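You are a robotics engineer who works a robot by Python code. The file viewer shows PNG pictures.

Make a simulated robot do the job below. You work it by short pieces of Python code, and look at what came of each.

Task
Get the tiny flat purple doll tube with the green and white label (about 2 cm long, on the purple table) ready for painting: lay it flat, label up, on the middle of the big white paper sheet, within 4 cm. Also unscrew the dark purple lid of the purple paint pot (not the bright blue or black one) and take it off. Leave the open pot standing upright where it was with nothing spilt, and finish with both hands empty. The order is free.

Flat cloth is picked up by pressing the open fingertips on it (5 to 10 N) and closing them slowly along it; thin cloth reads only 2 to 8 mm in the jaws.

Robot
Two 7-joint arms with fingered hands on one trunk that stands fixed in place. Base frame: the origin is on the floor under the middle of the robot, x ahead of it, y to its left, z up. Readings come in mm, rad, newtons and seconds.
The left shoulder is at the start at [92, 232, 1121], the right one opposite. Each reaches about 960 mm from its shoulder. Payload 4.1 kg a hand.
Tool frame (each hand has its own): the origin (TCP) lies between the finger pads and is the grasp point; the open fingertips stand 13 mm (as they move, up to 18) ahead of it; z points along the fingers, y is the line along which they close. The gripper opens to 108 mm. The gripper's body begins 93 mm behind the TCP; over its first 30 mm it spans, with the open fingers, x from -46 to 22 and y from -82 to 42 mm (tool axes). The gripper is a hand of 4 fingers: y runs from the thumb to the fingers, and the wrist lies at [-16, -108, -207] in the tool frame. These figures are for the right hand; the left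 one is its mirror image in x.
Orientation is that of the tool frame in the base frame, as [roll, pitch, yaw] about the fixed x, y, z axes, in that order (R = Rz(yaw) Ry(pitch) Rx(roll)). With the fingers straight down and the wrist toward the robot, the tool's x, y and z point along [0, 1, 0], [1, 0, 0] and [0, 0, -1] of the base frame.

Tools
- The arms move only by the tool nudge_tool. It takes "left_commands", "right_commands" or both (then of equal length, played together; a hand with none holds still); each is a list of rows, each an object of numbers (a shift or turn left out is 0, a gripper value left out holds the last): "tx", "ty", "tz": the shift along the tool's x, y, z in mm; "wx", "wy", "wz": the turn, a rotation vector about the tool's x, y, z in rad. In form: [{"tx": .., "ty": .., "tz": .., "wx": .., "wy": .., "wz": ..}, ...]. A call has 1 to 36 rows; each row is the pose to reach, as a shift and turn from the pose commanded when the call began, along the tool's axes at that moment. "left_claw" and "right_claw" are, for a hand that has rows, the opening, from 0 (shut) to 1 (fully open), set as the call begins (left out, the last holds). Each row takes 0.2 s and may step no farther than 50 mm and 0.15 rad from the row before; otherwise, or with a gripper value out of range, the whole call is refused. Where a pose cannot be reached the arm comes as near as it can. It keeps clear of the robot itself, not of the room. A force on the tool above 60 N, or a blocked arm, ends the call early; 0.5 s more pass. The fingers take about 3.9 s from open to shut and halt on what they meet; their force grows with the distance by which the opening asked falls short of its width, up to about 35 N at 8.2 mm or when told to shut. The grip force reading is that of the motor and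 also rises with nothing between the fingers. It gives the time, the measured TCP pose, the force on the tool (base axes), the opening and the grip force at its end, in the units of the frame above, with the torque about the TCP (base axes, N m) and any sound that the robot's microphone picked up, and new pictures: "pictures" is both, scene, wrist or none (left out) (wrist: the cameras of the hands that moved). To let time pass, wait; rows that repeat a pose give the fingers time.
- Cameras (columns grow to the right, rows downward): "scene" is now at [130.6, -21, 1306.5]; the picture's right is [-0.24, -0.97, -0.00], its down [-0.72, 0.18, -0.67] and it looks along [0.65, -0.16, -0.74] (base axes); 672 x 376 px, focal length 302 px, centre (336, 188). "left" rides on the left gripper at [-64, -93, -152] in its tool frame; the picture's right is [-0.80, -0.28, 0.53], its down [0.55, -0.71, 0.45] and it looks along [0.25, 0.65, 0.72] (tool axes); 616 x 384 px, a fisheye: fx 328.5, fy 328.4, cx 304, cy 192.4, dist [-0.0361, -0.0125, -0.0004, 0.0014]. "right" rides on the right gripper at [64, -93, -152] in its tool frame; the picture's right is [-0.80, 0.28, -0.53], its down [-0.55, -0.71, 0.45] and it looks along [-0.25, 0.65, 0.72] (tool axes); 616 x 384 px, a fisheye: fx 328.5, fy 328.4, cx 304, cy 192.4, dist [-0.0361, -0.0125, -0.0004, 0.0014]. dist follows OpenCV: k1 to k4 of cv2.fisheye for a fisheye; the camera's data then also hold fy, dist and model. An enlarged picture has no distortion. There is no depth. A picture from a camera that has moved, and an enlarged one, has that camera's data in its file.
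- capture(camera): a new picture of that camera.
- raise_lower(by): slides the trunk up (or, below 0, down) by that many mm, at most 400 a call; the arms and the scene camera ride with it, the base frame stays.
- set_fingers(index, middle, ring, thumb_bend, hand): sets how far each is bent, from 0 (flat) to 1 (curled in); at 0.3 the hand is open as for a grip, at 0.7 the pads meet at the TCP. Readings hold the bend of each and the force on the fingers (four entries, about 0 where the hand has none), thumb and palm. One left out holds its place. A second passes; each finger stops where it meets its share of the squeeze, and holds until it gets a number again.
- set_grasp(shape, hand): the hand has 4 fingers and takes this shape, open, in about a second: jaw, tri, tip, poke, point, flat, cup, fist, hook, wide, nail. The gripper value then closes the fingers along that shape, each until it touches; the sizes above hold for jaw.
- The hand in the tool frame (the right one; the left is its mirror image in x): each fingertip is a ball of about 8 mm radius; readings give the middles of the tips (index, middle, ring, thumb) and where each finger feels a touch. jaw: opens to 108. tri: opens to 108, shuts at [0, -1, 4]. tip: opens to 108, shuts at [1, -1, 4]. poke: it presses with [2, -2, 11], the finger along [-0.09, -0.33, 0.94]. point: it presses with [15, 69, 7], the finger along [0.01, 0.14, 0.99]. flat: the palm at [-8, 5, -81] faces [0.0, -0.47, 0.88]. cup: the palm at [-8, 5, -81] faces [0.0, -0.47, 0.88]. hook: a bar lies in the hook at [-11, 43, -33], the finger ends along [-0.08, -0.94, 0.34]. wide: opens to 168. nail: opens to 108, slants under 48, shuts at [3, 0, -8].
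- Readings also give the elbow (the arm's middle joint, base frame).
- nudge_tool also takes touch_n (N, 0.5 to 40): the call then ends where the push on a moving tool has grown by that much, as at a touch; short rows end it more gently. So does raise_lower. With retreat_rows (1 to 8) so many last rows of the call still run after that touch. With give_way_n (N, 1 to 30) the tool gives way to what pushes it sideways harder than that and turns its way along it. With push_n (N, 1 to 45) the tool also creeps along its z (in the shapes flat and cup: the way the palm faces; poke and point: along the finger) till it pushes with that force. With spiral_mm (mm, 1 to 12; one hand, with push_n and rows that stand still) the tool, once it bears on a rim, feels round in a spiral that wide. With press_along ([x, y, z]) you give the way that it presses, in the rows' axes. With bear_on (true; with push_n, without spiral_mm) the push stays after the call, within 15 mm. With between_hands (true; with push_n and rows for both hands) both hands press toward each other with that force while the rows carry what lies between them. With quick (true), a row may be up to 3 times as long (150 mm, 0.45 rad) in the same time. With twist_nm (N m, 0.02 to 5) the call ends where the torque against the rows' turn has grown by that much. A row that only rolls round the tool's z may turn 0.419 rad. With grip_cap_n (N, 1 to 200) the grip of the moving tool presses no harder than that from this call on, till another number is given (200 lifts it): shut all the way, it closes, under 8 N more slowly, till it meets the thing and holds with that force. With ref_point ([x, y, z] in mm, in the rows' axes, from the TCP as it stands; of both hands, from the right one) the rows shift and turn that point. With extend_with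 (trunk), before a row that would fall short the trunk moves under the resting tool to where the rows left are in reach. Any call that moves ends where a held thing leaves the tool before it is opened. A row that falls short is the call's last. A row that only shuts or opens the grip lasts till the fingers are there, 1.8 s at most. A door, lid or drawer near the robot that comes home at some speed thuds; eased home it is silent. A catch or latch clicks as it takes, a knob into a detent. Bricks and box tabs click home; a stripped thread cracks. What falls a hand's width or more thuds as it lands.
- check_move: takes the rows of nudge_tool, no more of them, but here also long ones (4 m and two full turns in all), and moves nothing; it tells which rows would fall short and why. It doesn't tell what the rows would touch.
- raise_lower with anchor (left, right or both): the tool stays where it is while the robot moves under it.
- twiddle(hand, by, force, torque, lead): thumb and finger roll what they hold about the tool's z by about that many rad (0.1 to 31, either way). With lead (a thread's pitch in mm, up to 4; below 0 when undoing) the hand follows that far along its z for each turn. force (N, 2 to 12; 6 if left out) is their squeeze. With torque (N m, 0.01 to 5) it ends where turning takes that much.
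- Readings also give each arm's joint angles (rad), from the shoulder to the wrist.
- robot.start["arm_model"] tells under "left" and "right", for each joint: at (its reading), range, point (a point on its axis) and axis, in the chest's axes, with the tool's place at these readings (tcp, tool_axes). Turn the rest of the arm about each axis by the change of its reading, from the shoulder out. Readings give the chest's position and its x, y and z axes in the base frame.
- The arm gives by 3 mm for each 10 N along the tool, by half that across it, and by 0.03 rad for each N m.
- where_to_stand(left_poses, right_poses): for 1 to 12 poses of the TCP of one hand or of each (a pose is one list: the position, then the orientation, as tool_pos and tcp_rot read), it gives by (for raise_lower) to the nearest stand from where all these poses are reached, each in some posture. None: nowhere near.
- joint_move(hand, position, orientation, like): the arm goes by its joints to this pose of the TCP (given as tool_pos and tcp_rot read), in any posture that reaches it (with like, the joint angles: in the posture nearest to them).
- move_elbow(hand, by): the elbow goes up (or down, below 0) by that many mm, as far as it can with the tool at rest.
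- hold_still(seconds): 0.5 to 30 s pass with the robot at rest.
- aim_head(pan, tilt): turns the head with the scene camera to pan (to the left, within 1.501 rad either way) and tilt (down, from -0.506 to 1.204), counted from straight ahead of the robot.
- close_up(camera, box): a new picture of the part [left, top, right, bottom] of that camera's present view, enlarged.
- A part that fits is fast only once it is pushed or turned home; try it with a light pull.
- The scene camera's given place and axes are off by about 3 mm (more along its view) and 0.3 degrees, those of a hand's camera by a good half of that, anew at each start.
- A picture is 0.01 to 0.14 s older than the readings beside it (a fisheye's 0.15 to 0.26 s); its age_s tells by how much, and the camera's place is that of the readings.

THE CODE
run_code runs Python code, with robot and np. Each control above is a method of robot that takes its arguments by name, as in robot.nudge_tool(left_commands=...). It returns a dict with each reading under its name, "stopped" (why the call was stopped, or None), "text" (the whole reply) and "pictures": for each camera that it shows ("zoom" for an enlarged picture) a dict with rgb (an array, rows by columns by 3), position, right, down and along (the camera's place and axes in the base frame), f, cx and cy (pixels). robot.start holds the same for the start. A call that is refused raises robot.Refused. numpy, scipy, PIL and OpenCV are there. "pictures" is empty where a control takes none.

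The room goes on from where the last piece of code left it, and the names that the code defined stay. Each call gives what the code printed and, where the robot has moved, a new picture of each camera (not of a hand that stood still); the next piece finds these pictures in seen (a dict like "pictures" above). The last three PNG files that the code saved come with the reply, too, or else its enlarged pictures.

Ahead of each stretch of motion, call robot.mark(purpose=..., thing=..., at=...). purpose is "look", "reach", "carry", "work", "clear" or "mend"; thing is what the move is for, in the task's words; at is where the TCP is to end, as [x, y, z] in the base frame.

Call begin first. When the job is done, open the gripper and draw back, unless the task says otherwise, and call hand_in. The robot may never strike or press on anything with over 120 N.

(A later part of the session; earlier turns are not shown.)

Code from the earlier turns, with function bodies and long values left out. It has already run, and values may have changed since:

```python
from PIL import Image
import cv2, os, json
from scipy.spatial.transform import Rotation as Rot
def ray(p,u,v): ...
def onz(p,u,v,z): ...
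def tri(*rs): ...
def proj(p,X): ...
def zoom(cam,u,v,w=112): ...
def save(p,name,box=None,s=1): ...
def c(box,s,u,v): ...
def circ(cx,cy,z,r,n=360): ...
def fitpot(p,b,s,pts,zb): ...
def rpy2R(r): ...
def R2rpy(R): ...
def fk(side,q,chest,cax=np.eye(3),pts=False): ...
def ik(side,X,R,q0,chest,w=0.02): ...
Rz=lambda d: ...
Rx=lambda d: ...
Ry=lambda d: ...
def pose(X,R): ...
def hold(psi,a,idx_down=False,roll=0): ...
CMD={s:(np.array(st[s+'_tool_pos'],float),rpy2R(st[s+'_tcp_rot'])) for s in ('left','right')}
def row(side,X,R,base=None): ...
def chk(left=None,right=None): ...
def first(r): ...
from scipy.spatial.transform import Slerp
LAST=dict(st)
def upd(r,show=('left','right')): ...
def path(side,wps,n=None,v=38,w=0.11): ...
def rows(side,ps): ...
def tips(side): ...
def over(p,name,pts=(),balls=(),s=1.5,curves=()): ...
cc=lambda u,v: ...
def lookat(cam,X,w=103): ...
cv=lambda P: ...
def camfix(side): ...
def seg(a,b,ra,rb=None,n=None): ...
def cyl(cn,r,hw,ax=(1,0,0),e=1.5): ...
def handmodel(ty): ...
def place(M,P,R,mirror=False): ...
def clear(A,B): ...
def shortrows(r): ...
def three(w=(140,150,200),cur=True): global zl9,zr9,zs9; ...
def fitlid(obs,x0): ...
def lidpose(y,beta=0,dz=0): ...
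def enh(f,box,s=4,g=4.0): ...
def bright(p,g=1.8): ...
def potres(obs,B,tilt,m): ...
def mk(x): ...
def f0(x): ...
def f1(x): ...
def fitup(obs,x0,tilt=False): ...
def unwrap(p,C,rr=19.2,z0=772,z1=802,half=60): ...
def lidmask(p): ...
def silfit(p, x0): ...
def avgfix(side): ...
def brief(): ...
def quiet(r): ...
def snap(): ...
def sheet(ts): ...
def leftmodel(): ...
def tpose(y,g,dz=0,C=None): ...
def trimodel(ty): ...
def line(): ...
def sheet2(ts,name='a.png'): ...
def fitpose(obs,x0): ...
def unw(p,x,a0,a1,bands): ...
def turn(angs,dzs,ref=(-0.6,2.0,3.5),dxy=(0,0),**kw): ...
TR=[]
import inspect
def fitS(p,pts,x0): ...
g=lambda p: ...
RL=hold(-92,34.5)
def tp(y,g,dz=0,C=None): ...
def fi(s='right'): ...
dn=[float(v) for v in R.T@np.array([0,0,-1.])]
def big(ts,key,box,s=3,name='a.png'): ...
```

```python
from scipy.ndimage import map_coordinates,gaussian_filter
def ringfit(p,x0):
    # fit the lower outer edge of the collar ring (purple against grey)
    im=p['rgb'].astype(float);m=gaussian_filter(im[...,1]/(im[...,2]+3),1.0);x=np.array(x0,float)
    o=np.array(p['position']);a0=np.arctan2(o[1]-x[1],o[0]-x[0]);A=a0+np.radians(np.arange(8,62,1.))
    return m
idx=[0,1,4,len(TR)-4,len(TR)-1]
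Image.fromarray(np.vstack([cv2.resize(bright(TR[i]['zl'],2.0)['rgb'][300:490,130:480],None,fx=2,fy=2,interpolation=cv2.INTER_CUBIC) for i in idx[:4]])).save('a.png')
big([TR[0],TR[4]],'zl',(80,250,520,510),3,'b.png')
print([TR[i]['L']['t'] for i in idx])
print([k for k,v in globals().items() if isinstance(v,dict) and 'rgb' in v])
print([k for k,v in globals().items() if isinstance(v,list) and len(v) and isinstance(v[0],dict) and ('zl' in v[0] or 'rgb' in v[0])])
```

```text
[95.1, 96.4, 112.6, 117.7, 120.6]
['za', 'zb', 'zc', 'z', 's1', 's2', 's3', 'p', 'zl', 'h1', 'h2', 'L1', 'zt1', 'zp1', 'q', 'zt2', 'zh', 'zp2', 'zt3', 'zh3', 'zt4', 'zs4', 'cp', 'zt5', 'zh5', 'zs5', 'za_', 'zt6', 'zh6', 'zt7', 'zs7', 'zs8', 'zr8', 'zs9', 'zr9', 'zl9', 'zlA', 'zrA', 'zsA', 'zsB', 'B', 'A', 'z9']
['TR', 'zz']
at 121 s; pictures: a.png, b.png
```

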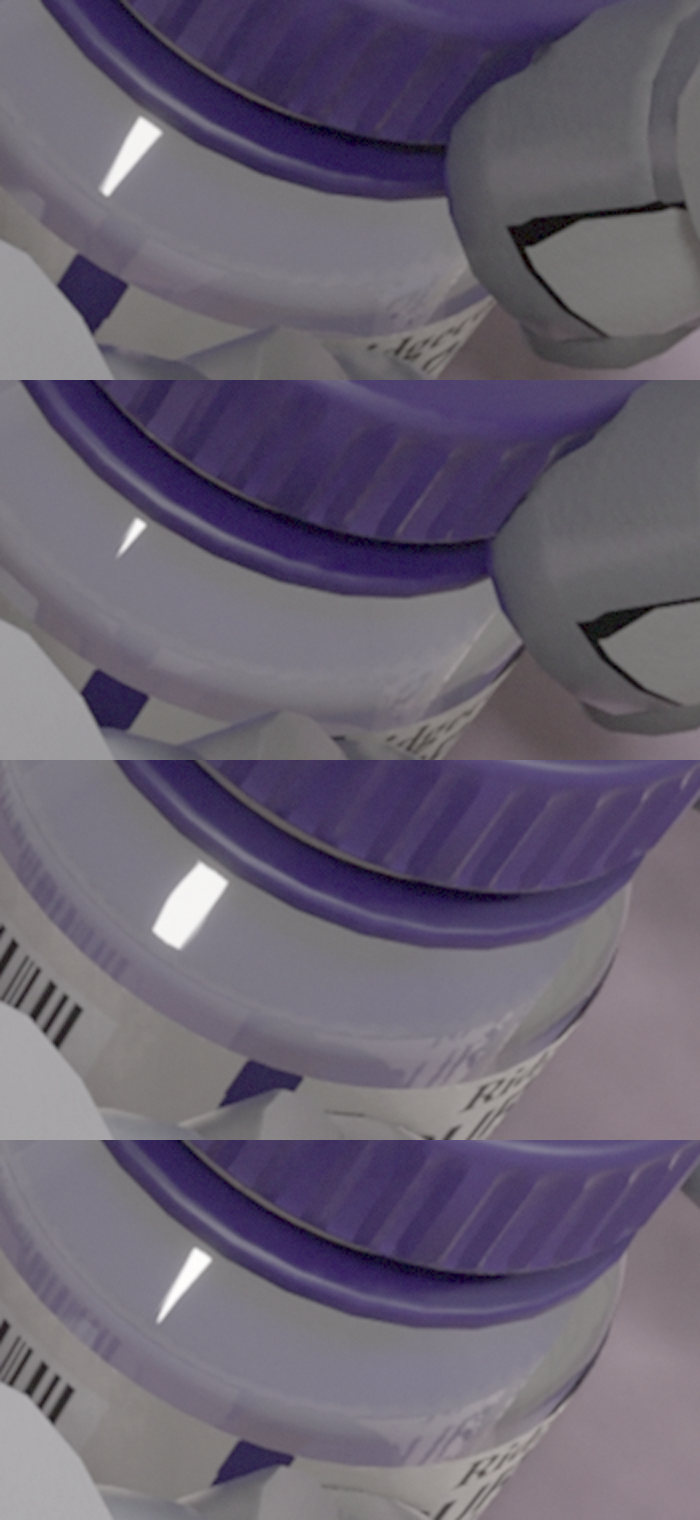

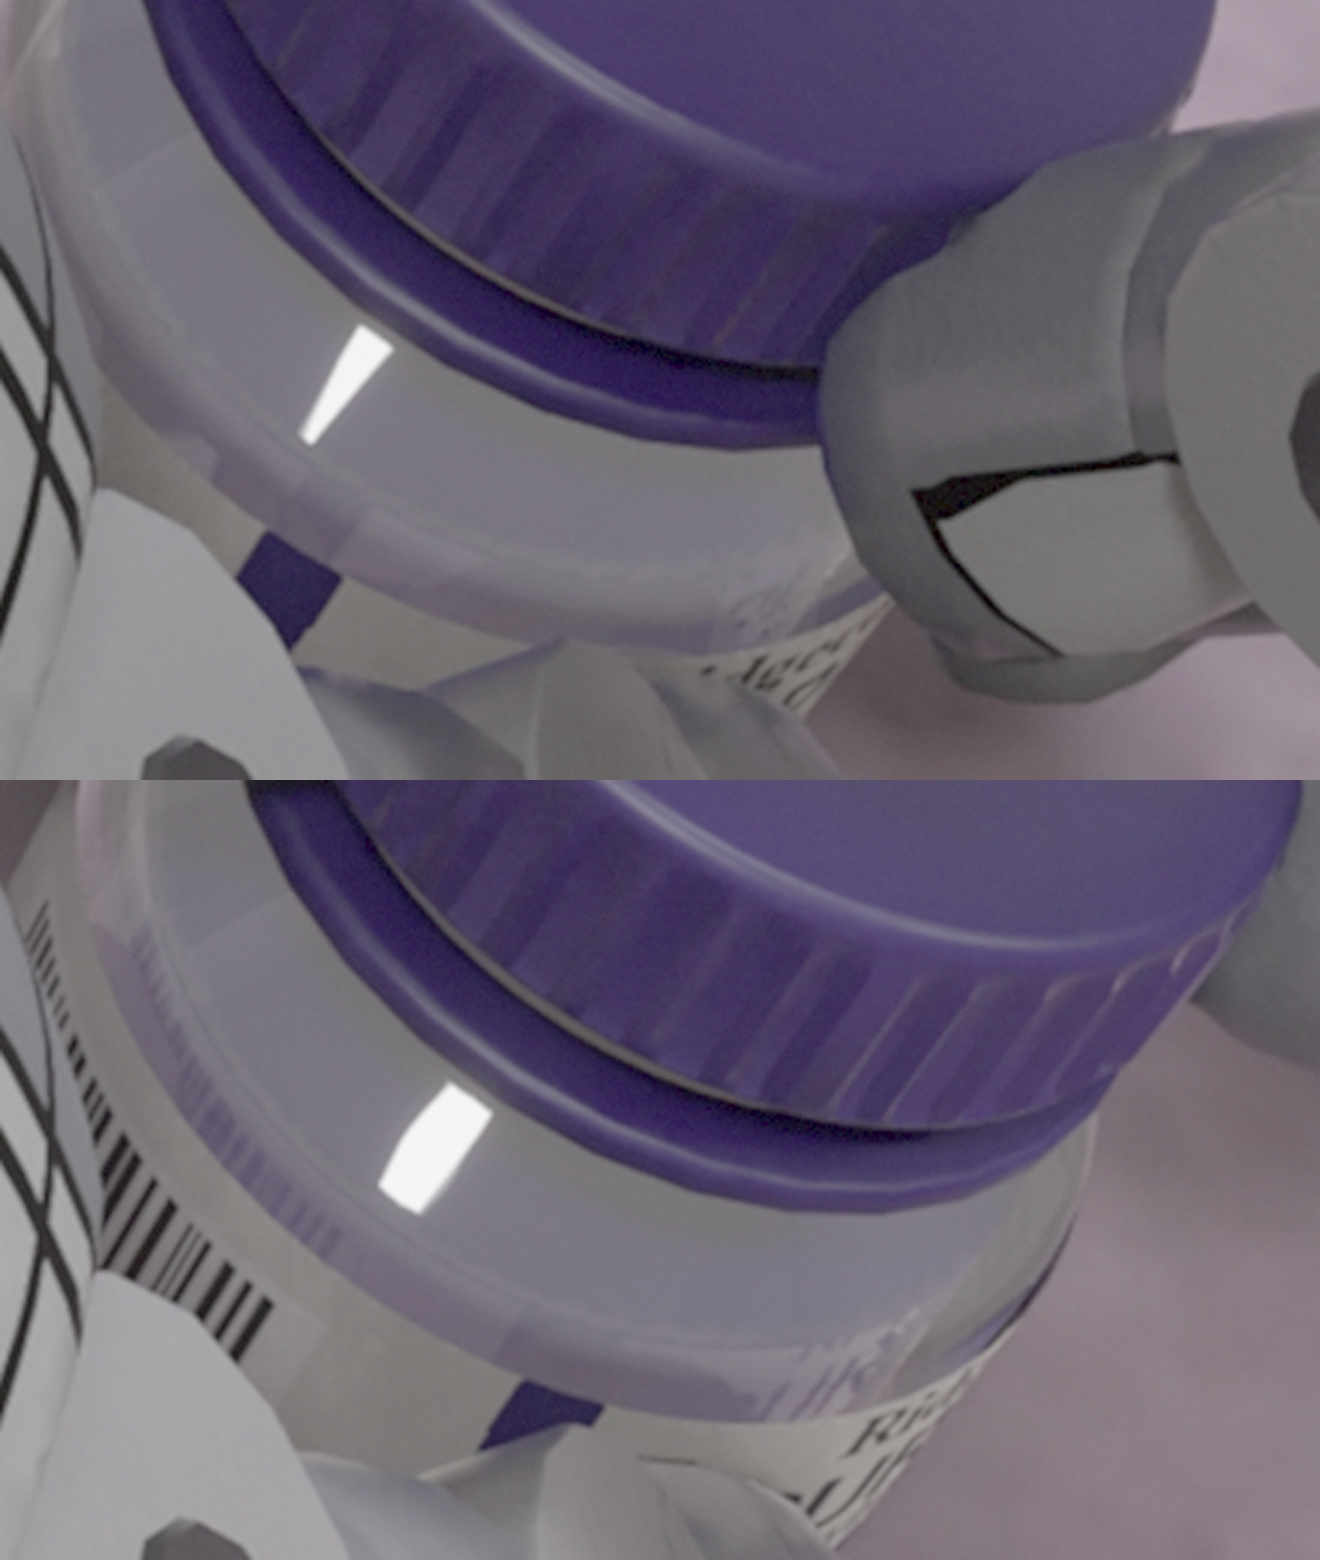

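```python
turn([0.08],[0],ref=(-1.5,2.7,2.0),dxy=(-0.7,-0.7),push_n=26,press_along=dn);fi();fi('left')
big(TR[-2:],'zl',(80,250,520,510),3,'a.png');big(TR[-2:],'zr',(130,100,400,400),2.5,'b.png')
print(LAST['text'])
```

```text
121.3 yaw 113.9 T [0.01, -0.13, -0.13] [0.03, -0.03, 0.19] F [-8.6, -7.0, 27.3] [5.2, 5.2, 0.6] ff [22.7, 27.2, 0.1, 0.0, 33.3, 0.0] [30.2, 0.0, 0.1, 0.0, 25.3, 0.0] 
     ['left_touch: [[0.5, 24.2, 2.8], -, -, [0.8, -16.0, 1.6]]', 'right_touch: [[-0.6, 19.1, 2.6], [-8.6, -1.7, -4.9], -, [-2.0, -13.2, 1.0]]'] [ 592.629 -456.706  791.097] None []
    right bend [0.59, 0.77, 1.0, 0.59] tips [[1.3, 23.0, 3.3], [-11.6, -4.0, -12.6], [-27.6, -6.9, -68.0], [-0.1, -16.7, 1.4]] w 25.3 grip 41.5
    left bend [0.55, 1.0, 1.0, 0.57] tips [[1.9, 27.9, 2.9], [9.4, -2.1, -63.1], [26.9, -4.4, -70.9], [0.6, -21.9, 1.6]] w 35.2 grip 34.4
t: 121.3
left_tool_pos: [596.2, -448.4, 763.5]
left_tcp_rot: [3.137, 0.965, 1.545]
left_contact_force: [5.2, 5.2, 0.6]
left_torque: [0.03, -0.03, 0.19]
left_width: 35.2
left_gripper_force: 34.4
left_shape: tip
left_bend: [0.55, 1.0, 1.0, 0.57]
left_finger forces: [30.2, 0.0, 0.1, 0.0, 25.3, 0.0]
left_fingertips: [[1.9, 27.9, 2.9], [9.4, -2.1, -63.1], [26.9, -4.4, -70.9], [0.6, -21.9, 1.6]]
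left_touch: [[0.5, 24.2, 2.8], -, -, [0.8, -16.0, 1.6]]
left_joint angles: [1.817, -0.042, -1.405, 0.969, -2.211, 0.604, -0.97]
left_elbow: [429.8, 53.0, 941.4]
right_tool_pos: [592.2, -457.3, 791.2]
right_tcp_rot: [3.08, 0.009, -2.724]
right_contact_force: [-8.6, -7.0, 27.3]
right_torque: [0.01, -0.13, -0.13]
right_width: 25.3
right_gripper_force: 41.5
right_shape: fingers
right_bend: [0.59, 0.77, 1.0, 0.59]
right_finger forces: [22.7, 27.2, 0.1, 0.0, 33.3, 0.0]
right_fingertips: [[1.3, 23.0, 3.3], [-11.6, -4.0, -12.6], [-27.6, -6.9, -68.0], [-0.1, -16.7, 1.4]]
right_touch: [[-0.6, 19.1, 2.6], [-8.6, -1.7, -4.9], -, [-2.0, -13.2, 1.0]]
right_joint angles: [1.208, 1.225, -0.939, 0.833, -0.995, 2.032, 1.216]
right_elbow: [333.6, -535.3, 909.0]
right joints allow a turn about the tool's z of: [1.571, 0.0]
trunk travel left (down, up): [-386.0, 554.0]
chest position: [1.3, -2.4, 877.6]
chest axes: [[1.0, -0.0001, -0.0018], [0.0001, 1.0, 0.0017], [0.0018, -0.0017, 1.0]]
head pan, tilt: [-0.246, 0.836]
at 121 s; pictures: scene, right, a.png, b.png
```

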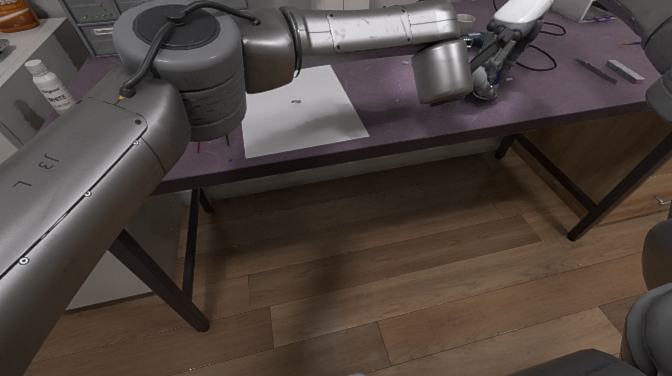

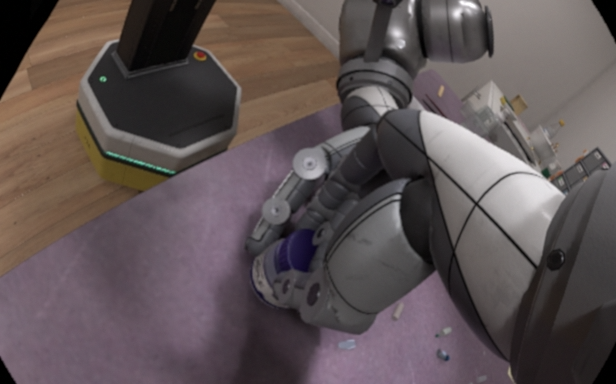

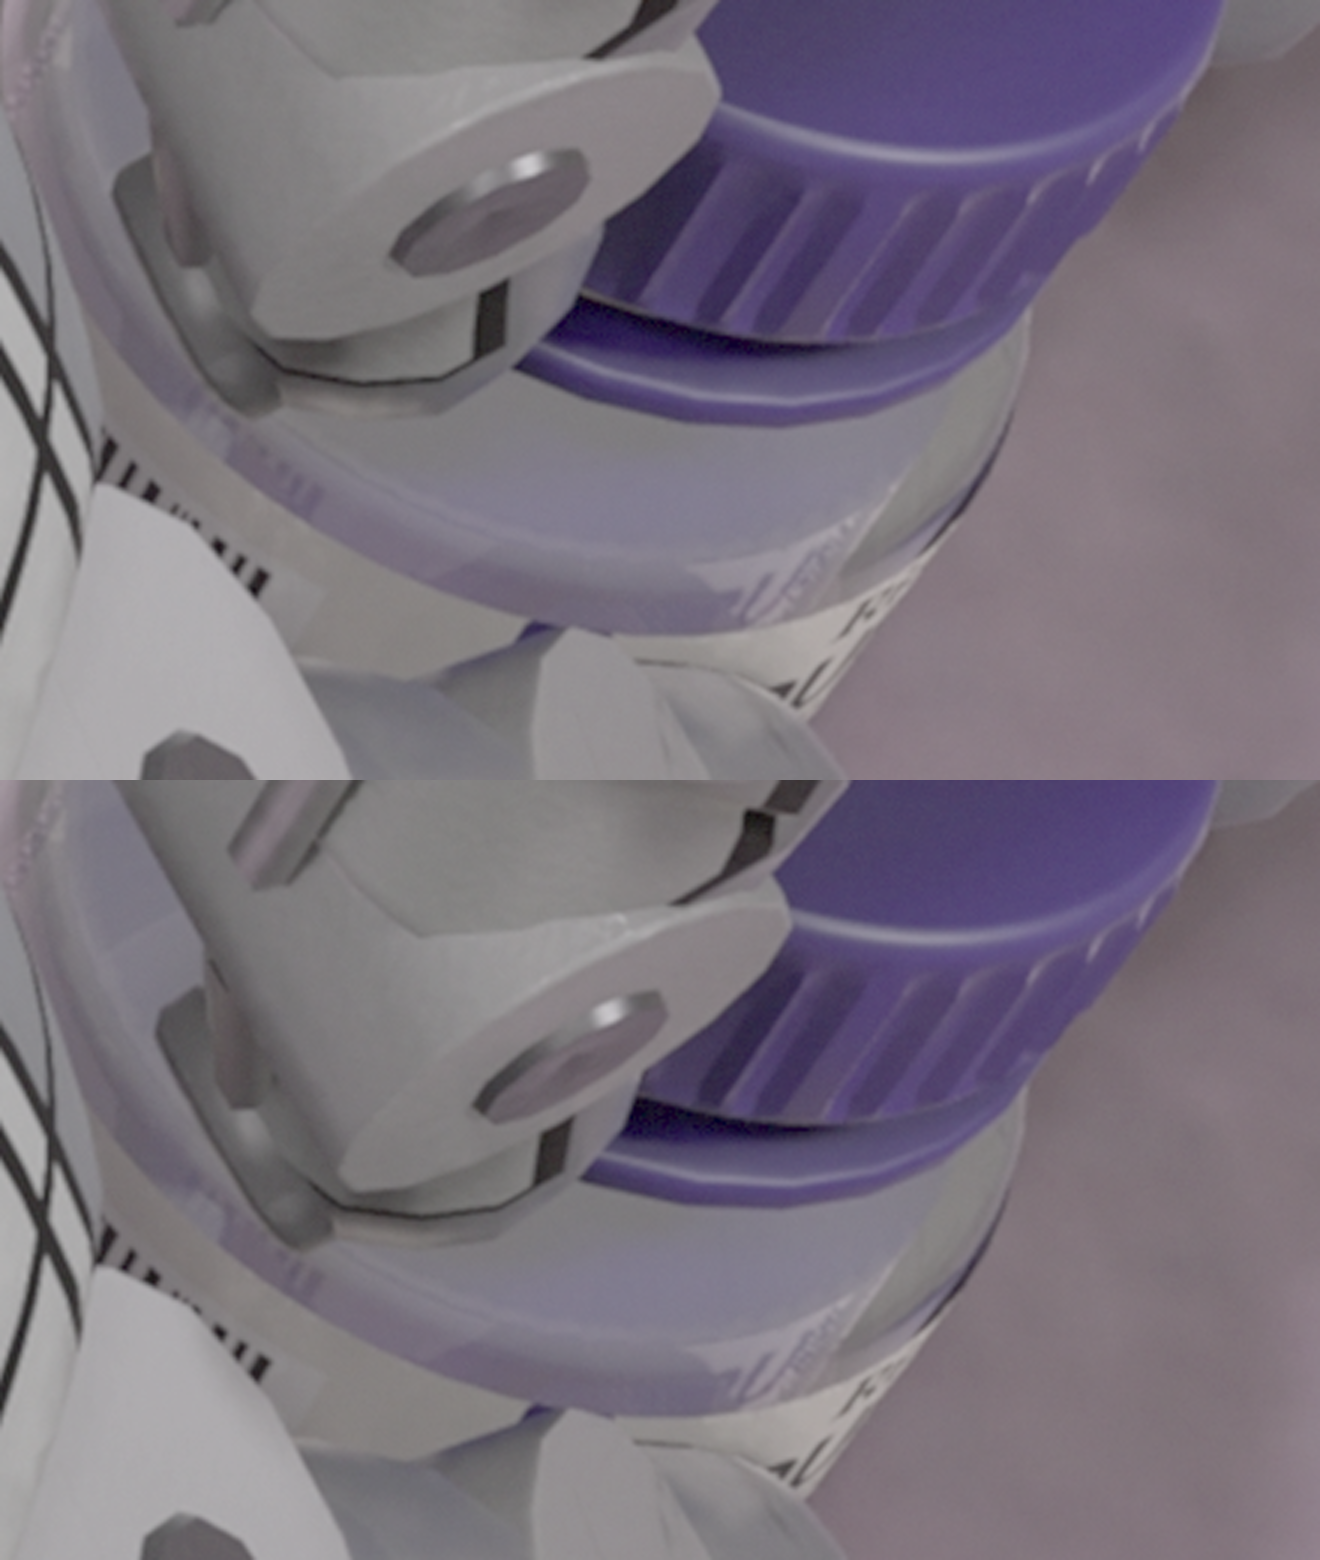

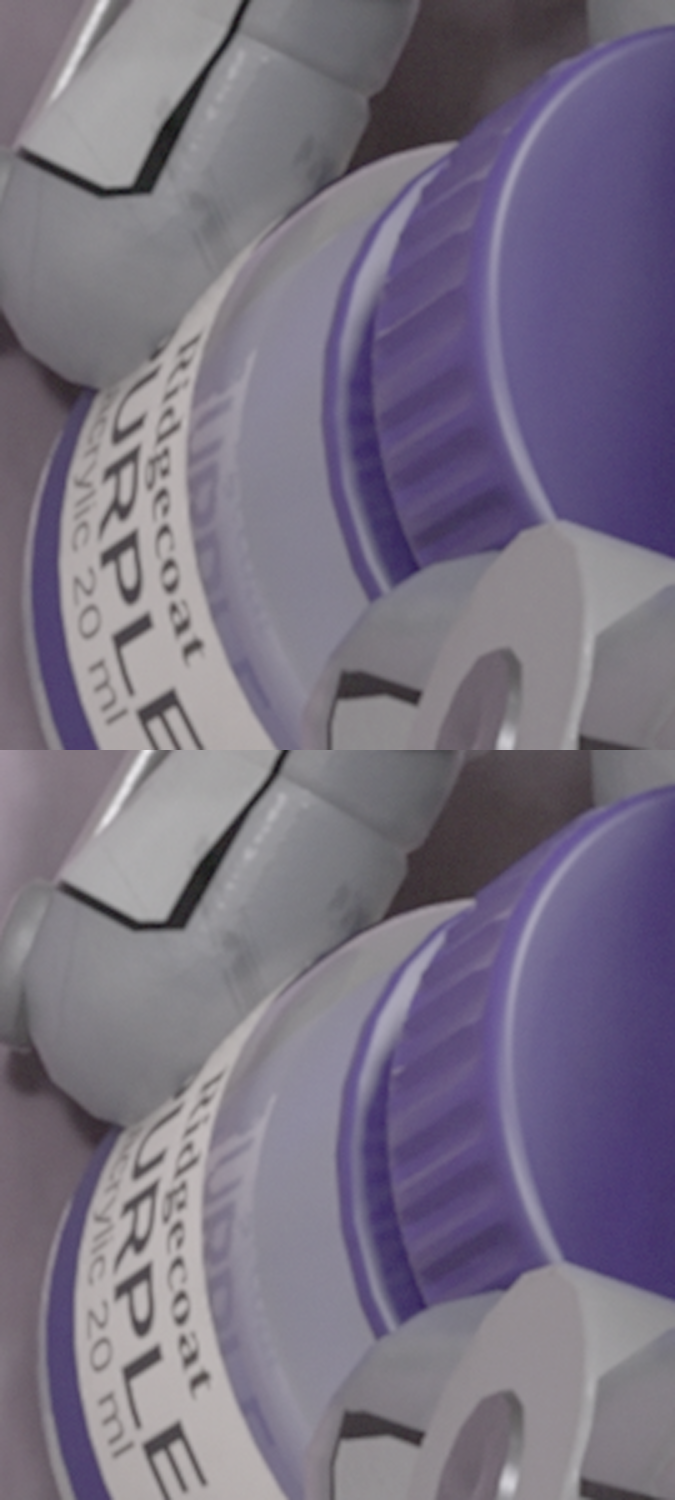

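```python
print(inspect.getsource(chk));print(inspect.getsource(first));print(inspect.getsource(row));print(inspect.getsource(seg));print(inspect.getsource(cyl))
am=robot.start['arm_model']
for s in('left','right'):
    print(s,[j['range'] for j in am[s]['joints']] if 'joints' in am[s] else am[s])
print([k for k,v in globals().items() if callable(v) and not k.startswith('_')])
def web(side,psi,B,cx=None):
    R=hold(psi,0);c=np.array([1.0,1.,-58]) if side=='left' else np.array([47.5,3.,-59.5])
    return np.array(B,float)-R@(c if cx is None else np.array(cx)),R
B=np.array([560,-330,880.])
LM=place(handmodel(20),*web('left',-120,B))
for d in range(60,300,15):
    print(d,clear(place(handmodel(15),*web('right',-120+d,B),mirror=True),LM)[:2])
```

```text
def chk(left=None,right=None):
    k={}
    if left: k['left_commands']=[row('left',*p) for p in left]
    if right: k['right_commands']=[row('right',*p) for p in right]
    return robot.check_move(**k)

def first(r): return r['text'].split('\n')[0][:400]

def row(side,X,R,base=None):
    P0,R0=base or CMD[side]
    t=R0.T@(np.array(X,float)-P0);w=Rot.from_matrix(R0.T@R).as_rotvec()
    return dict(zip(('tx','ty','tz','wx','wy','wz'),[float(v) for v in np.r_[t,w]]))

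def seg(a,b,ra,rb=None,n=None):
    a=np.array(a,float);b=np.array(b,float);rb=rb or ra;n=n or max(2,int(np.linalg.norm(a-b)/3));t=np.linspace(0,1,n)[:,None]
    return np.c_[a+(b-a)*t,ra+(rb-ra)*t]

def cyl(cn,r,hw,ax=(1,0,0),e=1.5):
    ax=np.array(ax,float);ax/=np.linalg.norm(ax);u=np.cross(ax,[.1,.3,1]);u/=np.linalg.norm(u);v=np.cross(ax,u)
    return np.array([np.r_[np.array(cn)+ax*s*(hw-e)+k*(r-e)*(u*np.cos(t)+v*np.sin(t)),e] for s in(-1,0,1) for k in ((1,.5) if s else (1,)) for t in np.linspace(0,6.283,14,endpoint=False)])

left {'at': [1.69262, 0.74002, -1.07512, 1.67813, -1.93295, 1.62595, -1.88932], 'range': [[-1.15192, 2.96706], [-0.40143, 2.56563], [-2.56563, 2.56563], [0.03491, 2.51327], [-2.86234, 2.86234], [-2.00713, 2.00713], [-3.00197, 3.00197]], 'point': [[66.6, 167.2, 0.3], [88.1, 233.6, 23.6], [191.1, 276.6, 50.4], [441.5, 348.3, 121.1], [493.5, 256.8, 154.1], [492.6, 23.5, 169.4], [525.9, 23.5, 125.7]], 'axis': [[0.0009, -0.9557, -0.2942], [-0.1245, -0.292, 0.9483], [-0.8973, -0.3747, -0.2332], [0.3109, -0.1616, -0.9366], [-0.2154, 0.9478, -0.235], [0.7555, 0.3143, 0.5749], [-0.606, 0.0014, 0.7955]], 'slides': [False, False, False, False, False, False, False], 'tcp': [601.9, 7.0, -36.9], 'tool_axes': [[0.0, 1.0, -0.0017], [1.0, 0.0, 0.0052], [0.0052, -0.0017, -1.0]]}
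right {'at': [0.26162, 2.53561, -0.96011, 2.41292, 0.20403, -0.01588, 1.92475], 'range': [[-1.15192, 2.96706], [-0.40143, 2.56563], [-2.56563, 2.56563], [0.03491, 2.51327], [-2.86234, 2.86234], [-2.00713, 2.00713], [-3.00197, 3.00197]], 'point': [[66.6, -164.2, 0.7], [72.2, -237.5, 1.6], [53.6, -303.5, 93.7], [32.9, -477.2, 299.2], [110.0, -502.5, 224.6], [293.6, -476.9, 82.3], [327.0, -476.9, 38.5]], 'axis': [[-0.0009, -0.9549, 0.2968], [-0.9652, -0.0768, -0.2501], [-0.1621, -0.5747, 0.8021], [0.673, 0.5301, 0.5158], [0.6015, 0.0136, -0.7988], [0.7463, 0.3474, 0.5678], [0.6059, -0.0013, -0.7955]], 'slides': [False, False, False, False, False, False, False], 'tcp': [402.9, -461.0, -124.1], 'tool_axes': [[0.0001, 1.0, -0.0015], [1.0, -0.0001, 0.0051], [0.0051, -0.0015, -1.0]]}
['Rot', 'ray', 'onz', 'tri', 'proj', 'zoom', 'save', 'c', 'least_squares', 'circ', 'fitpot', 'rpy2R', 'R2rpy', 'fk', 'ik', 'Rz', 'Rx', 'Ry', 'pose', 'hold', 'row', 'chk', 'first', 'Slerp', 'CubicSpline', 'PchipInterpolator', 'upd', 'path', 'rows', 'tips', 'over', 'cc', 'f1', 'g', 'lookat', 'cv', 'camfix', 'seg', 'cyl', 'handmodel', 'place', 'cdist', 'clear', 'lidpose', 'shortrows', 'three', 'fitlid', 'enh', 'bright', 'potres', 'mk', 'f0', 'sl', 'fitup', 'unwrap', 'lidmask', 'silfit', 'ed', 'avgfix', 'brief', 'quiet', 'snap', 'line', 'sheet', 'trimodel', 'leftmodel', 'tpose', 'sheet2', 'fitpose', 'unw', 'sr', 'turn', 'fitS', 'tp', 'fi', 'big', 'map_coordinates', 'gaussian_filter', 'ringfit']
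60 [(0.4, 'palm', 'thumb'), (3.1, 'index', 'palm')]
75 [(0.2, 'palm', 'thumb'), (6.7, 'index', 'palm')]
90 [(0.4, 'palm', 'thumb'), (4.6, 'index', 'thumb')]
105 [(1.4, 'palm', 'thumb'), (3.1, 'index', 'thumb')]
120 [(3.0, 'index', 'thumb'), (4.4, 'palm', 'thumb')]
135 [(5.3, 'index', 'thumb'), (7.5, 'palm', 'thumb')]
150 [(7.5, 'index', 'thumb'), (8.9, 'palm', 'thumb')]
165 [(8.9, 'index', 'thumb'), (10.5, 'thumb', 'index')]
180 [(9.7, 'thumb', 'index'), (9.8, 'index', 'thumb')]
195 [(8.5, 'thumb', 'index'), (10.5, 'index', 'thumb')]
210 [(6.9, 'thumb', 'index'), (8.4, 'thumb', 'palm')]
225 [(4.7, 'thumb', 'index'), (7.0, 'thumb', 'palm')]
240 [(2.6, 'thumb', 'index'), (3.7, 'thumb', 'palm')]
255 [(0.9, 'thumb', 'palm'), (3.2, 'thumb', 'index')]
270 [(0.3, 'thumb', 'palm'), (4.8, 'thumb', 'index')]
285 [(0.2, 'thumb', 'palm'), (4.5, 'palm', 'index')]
at 121 s; pictures: none, as the robot has not moved
```

```python
PR,RR=CMD['right'];PLc=CMD['left'][0]
for Bv in([590,-450,860],[560,-380,870],[560,-300,880],[540,-220,880]):
    B=np.array(Bv,float)
    okL=[]
    for psi in(-150,-135,-120,-105,-90,-75):
        r=chk(left=[(PLc+[0,50,20],RL),web('left',psi,B)]);okL.append((psi,'every row' in r['text']))
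    okR=[]
    for psi in(-15,0,15,30,45,60,75,90):
        r=chk(right=[(B+[0,0,43],RR),web('right',min(psi,15),B),web('right',psi,B)]);okR.append((psi,'every row' in r['text']))
    print(B,'L',[a for a,b in okL if b],'R',[a for a,b in okR if b])
print(r['text'])
```

```text
[ 590. -450.  860.] L [-105] R [0, 15, 30, 45, 60]
[ 560. -380.  870.] L [-135, -120, -105] R [0, 15, 30, 45, 60, 75]
[ 560. -300.  880.] L [-150, -135, -120, -105, -90] R []
[ 540. -220.  880.] L [-150, -135, -120, -105, -90] R []
right hand would fall short: row 1, 2, 3 (row 1: the arm would meet the other arm; short by 140.0 mm and 0.0 rad; the last pose is in reach with the trunk moved by -100.0 mm; with extend_with the robot looks for a place from which the rows are in reach)
right fingertips at the last pose, as now bent (base frame): [[521.0, -157.0, 914.0], [548.0, -171.0, 926.0], [552.0, -227.0, 942.0], [561.0, -158.0, 914.0]]
at 121 s; pictures: scene
```

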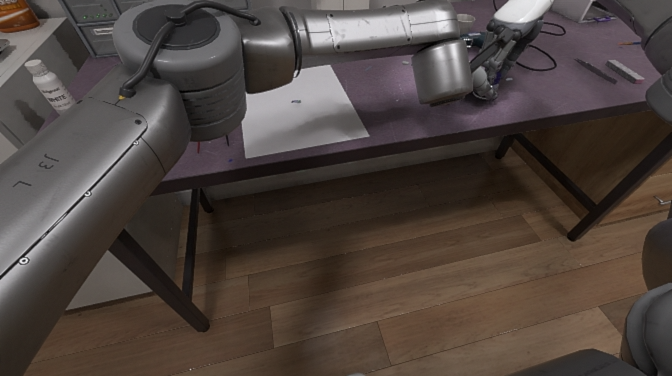

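```python
chest=np.array(LAST['chest position'])
def track(side,wps,q=None,n=8,show=True):
    q=np.array(LAST[side+'_joint angles']) if q is None else q;P0,R0=CMD[side]
    for P1,R1 in wps:
        sl_=Slerp([0,1],Rot.from_matrix(np.array([R0,R1])));lo=1e9
        for u in np.linspace(0,1,n+1)[1:]:
            q,e,er=ik(side,P0+(P1-P0)*u,sl_(u).as_matrix(),q,chest);pts=fk(side,q,chest,pts=True)[2];lo=min(lo,pts[5][2],pts[6][2])
        if show: print(side,np.round(q,2),round(e,1),round(er,3),'elbow',pts[3].round(),'wr',pts[5].round(),pts[6].round(),'low',round(lo))
        P0,R0=P1,R1
    return q
for Bv in([560,-360,860],[540,-320,860]):
    B=np.array(Bv,float);print(B)
    track('left',[(PLc+[0,50,20],RL)]+[web('left',p,B) for p in(-110,-120,-135,-150)])
    track('right',[(B+[0,0,43],RR)]+[web('right',p,B) for p in(0,15,30,45,60,75)])
    for pl_ in(-110,-120,-130):
        L=[(PLc+[0,50,20],RL)]+[web('left',pl_,B)]*7;Rr=[(PR,RR),(B+[0,0,43],RR)]+[web('right',p,B) for p in(0,15,30,45,60,75)]
        print(pl_,first(chk(left=L,right=Rr)))
```

```text
[ 560. -360.  860.]
left [ 1.81  0.11 -1.41  1.17 -2.22  0.63 -0.93] 0.0 0.0 elbow [448. 107. 963.] wr [ 493. -215.  888.] [ 525. -252.  863.] low 846
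left [ 1.5   0.13 -1.13  1.26 -2.51  0.16 -0.8 ] 0.0 0.0 elbow [462. 148. 857.] wr [ 508. -183.  845.] [ 524. -235.  845.] low 845
left [ 1.69  0.17 -1.39  1.16 -2.44 -0.16 -0.59] 0.0 0.0 elbow [461. 138. 925.] wr [ 540. -176.  845.] [ 547. -231.  845.] low 845
left [ 1.8   0.11 -1.56  0.96 -2.55 -0.58 -0.32] 0.0 0.0 elbow [449. 107. 953.] wr [ 588. -177.  845.] [ 580. -232.  845.] low 845
left [ 1.8  -0.03 -1.58  0.63 -2.7  -1.01 -0.14] 0.0 0.0 elbow [432.  60. 937.] wr [ 634. -191.  845.] [ 613. -242.  845.] low 845
right [ 1.37  1.26 -0.95  1.11 -0.82  1.97  1.59] 0.0 0.0 elbow [ 330. -528.  956.] wr [ 622. -465. 1103.] [ 608. -432. 1061.] low 963
right [ 0.17  1.37 -0.    1.94 -0.89  0.31  0.79] 0.0 0.0 elbow [ 133. -613.  811.] wr [ 413. -471.  924.] [ 457. -438.  924.] low 924
right [ 0.27  1.21  0.02  1.8  -0.74  0.68  0.58] 0.0 0.0 elbow [ 168. -594.  763.] wr [ 446. -506.  924.] [ 480. -462.  924.] low 924
right [ 0.4   1.15 -0.04  1.65 -0.62  1.    0.45] 0.0 0.0 elbow [ 204. -579.  754.] wr [ 488. -530.  924.] [ 509. -479.  924.] low 924
right [ 0.54  1.1  -0.13  1.48 -0.53  1.3   0.38] 0.0 0.0 elbow [ 244. -563.  758.] wr [ 534. -543.  924.] [ 542. -488.  924.] low 924
right [ 0.69  1.05 -0.23  1.32 -0.47  1.6   0.33] 0.0 0.0 elbow [ 286. -543.  768.] wr [ 583. -543.  924.] [ 576. -489.  924.] low 924
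right [ 0.82  0.99 -0.33  1.15 -0.42  1.88  0.31] 0.0 0.0 elbow [ 327. -517.  780.] wr [ 629. -531.  924.] [ 609. -480.  924.] low 924
-110 every row is in reach
-120 every row is in reach
-130 every row is in reach
[ 540. -320.  860.]
left [ 1.81  0.11 -1.41  1.17 -2.22  0.63 -0.93] 0.0 0.0 elbow [448. 107. 963.] wr [ 493. -215.  888.] [ 525. -252.  863.] low 846
left [ 1.42  0.22 -1.08  1.47 -2.59  0.26 -0.75] 0.0 0.0 elbow [467. 191. 839.] wr [ 488. -143.  845.] [ 504. -195.  845.] low 845
left [ 1.6   0.28 -1.31  1.37 -2.49 -0.06 -0.62] 0.0 0.0 elbow [471. 188. 908.] wr [ 520. -136.  845.] [ 527. -191.  845.] low 845
left [ 1.75  0.25 -1.5   1.2  -2.57 -0.48 -0.37] 0.0 0.0 elbow [464. 161. 953.] wr [ 568. -137.  845.] [ 560. -192.  845.] low 845
left [ 1.78  0.15 -1.55  0.96 -2.7  -0.87 -0.21] 0.0 0.0 elbow [455. 124. 952.] wr [ 614. -151.  845.] [ 593. -202.  845.] low 845
right [ 1.33  1.26 -0.88  1.27 -0.81  1.89  1.72] 0.0 0.0 elbow [ 327. -532.  949.] wr [ 602. -425. 1103.] [ 588. -392. 1061.] low 963
right [ 0.18  1.43 -0.03  2.05 -1.11  0.22  1.06] 0.0 0.0 elbow [ 132. -616.  832.] wr [ 393. -431.  924.] [ 437. -398.  924.] low 924
right [ 0.27  1.18  0.04  1.92 -0.91  0.63  0.75] 0.0 0.0 elbow [ 170. -589.  751.] wr [ 426. -466.  924.] [ 460. -422.  924.] low 924
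right [ 0.38  1.09  0.01  1.77 -0.75  0.94  0.58] 0.0 0.0 elbow [ 206. -570.  732.] wr [ 468. -490.  924.] [ 489. -439.  924.] low 924
right [ 0.5   1.04 -0.06  1.62 -0.63  1.23  0.48] 0.0 0.0 elbow [ 244. -553.  734.] wr [ 514. -503.  924.] [ 522. -448.  924.] low 924
right [ 0.63  0.99 -0.15  1.47 -0.54  1.5   0.42] 0.0 0.0 elbow [ 283. -534.  743.] wr [ 563. -503.  924.] [ 556. -449.  924.] low 924
right [ 0.76  0.94 -0.24  1.33 -0.47  1.76  0.39] 0.0 0.0 elbow [ 321. -510.  754.] wr [ 609. -491.  924.] [ 589. -440.  924.] low 924
-110 every row is in reach
-120 every row is in reach
-130 every row is in reach
at 121 s; pictures: scene
```

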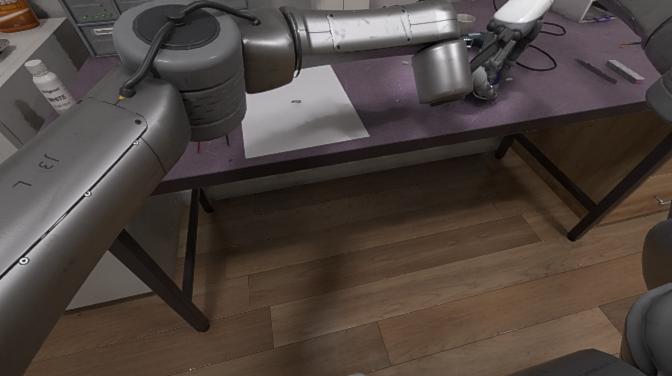

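```python
robot.mark(purpose='mend',thing='purple paint pot',at=[float(v) for v in CMD['right'][0]+[-2,-2,0]])
R=CMD['right'][1];dn=[float(v) for v in R.T@np.array([0,0,-1.])]
turn([0,0,0,0],[0,0,0,0],dxy=(-2.2,-1.8),push_n=5,press_along=dn);fi()
quiet(robot.set_fingers(hand='right',middle=1.0));line();fi();snap()
sheet2(TR[-2:])
```

```text
122.6 yaw 114.1 T [-0.12, -0.1, -0.17] [0.0, 0.08, 0.16] F [-1.9, -5.3, 5.7] [2.7, 6.2, -0.1] ff [23.2, 17.0, 0.1, 0.0, 29.3, 0.0] [29.5, 0.0, 0.0, 0.1, 27.0, 0.0] 
     ['left_touch: [[-1.3, 24.6, 2.7], -, -, [0.7, -16.3, 2.4]]', 'right_touch: [[-0.9, 18.5, 3.3], [-7.7, -1.6, -3.7], -, [-1.7, -12.6, 0.6]]'] [ 591.915 -458.122  791.575] None []
    right bend [0.59, 0.77, 1.0, 0.59] tips [[1.3, 23.0, 3.3], [-10.7, -4.1, -11.4], [-27.6, -6.9, -68.0], [-0.2, -16.1, 1.4]] w 23.9 grip 34.9
123.9 yaw 114.4 T [0.01, -0.01, 0.07] [-0.06, 0.16, 0.01] F [-8.1, -3.3, 3.5] [6.5, 3.8, -0.8] ff [0.0, 0.0, 0.0, 0.0, 0.0, 0.1] [30.1, 0.0, 0.0, 0.1, 24.2, 0.1] 
     ['left_touch: [[-1.3, 28.4, 3.5], -, -, [0.0, -12.0, 0.8]]'] [ 590.948 -458.13   791.001] None []
    right bend [0.73, 0.81, 1.0, 0.63] tips [[3.8, 2.6, -2.1], [-10.4, -12.8, -19.6], [-27.6, -6.9, -68.0], [1.7, -7.0, -2.8]] w 0.0 grip 0.0
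at 124 s; pictures: scene, right, left, a.png
```

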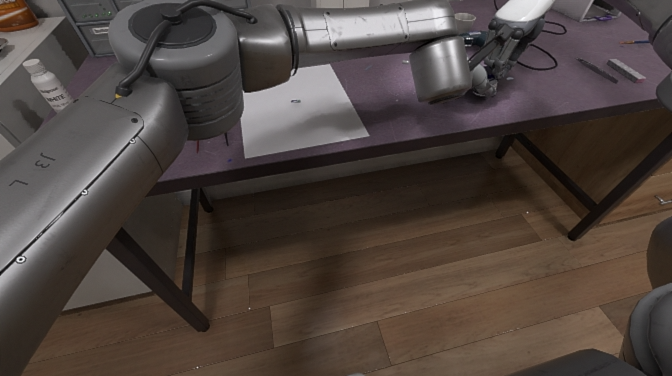

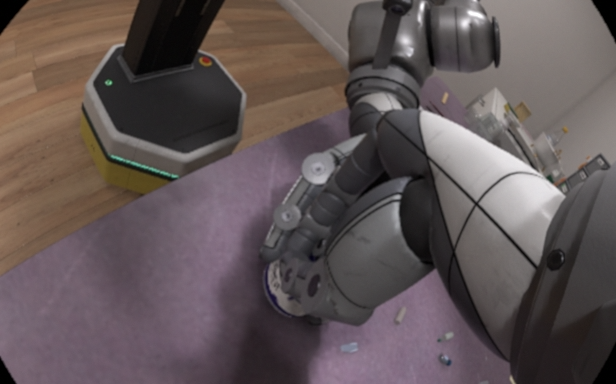

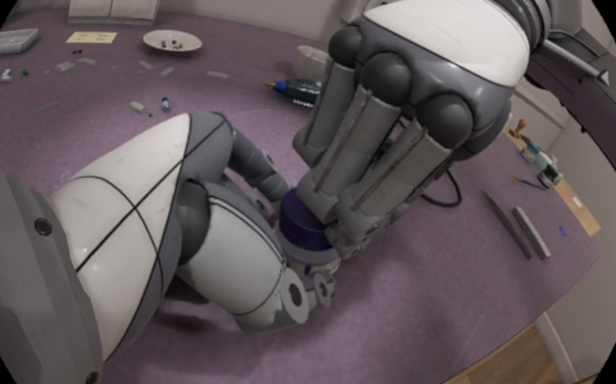

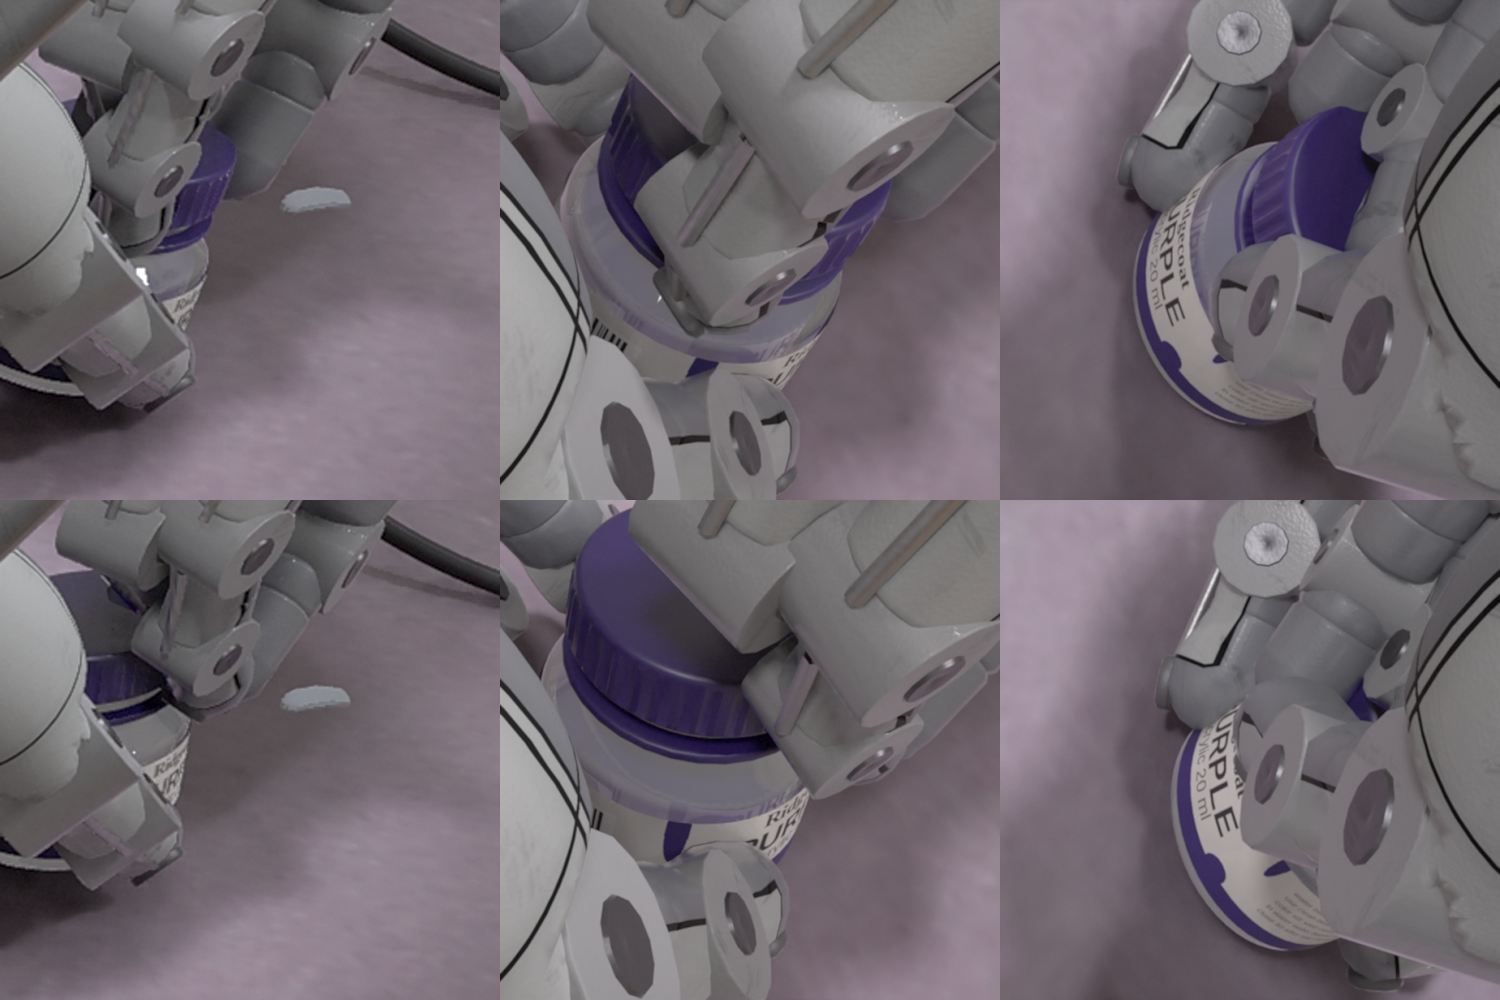

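```python
P0,R0=CMD['right'];ex=R0[:,0]*[1,1,0]
ps=[(P0+ex*a+[0,0,h],R0) for a,h in((3,1),(7,2),(10,5),(11,12),(9,20),(6,26))]
robot.mark(purpose='mend',thing='purple paint pot',at=[float(v) for v in ps[-1][0]])
quiet(robot.nudge_tool(right_commands=rows('right',ps)));line();fi();fi('left');snap()
three(w=(112,120,130),cur=False)
```

```text
125.6 yaw 114.4 T [0.0, 0.02, 0.03] [-0.03, 0.02, 0.01] F [-0.3, -0.5, -0.4] [0.1, 0.1, 0.1] ff [0.0, 0.1, 0.0, 0.1, 0.0, 0.1] [25.7, 0.0, 0.1, 0.1, 25.8, 0.0] 
     ['left_touch: [[-1.7, 26.6, 3.1], -, -, [-0.1, -14.5, 1.4]]'] [ 587.642 -459.392  815.066] None []
    right bend [0.73, 0.82, 1.0, 0.34] tips [[3.3, 1.5, -3.5], [-11.5, -14.5, -21.0], [-27.6, -6.9, -68.0], [1.5, -7.9, -2.3]] w 0.0 grip 0.0
    left bend [0.54, 1.0, 1.0, 0.58] tips [[-1.1, 29.9, 3.2], [9.4, -2.1, -63.1], [26.9, -4.4, -70.9], [1.1, -20.2, 1.6]] w 38.7 grip 35.3
at 126 s; pictures: scene, right, a.png, b.png, c.png
```

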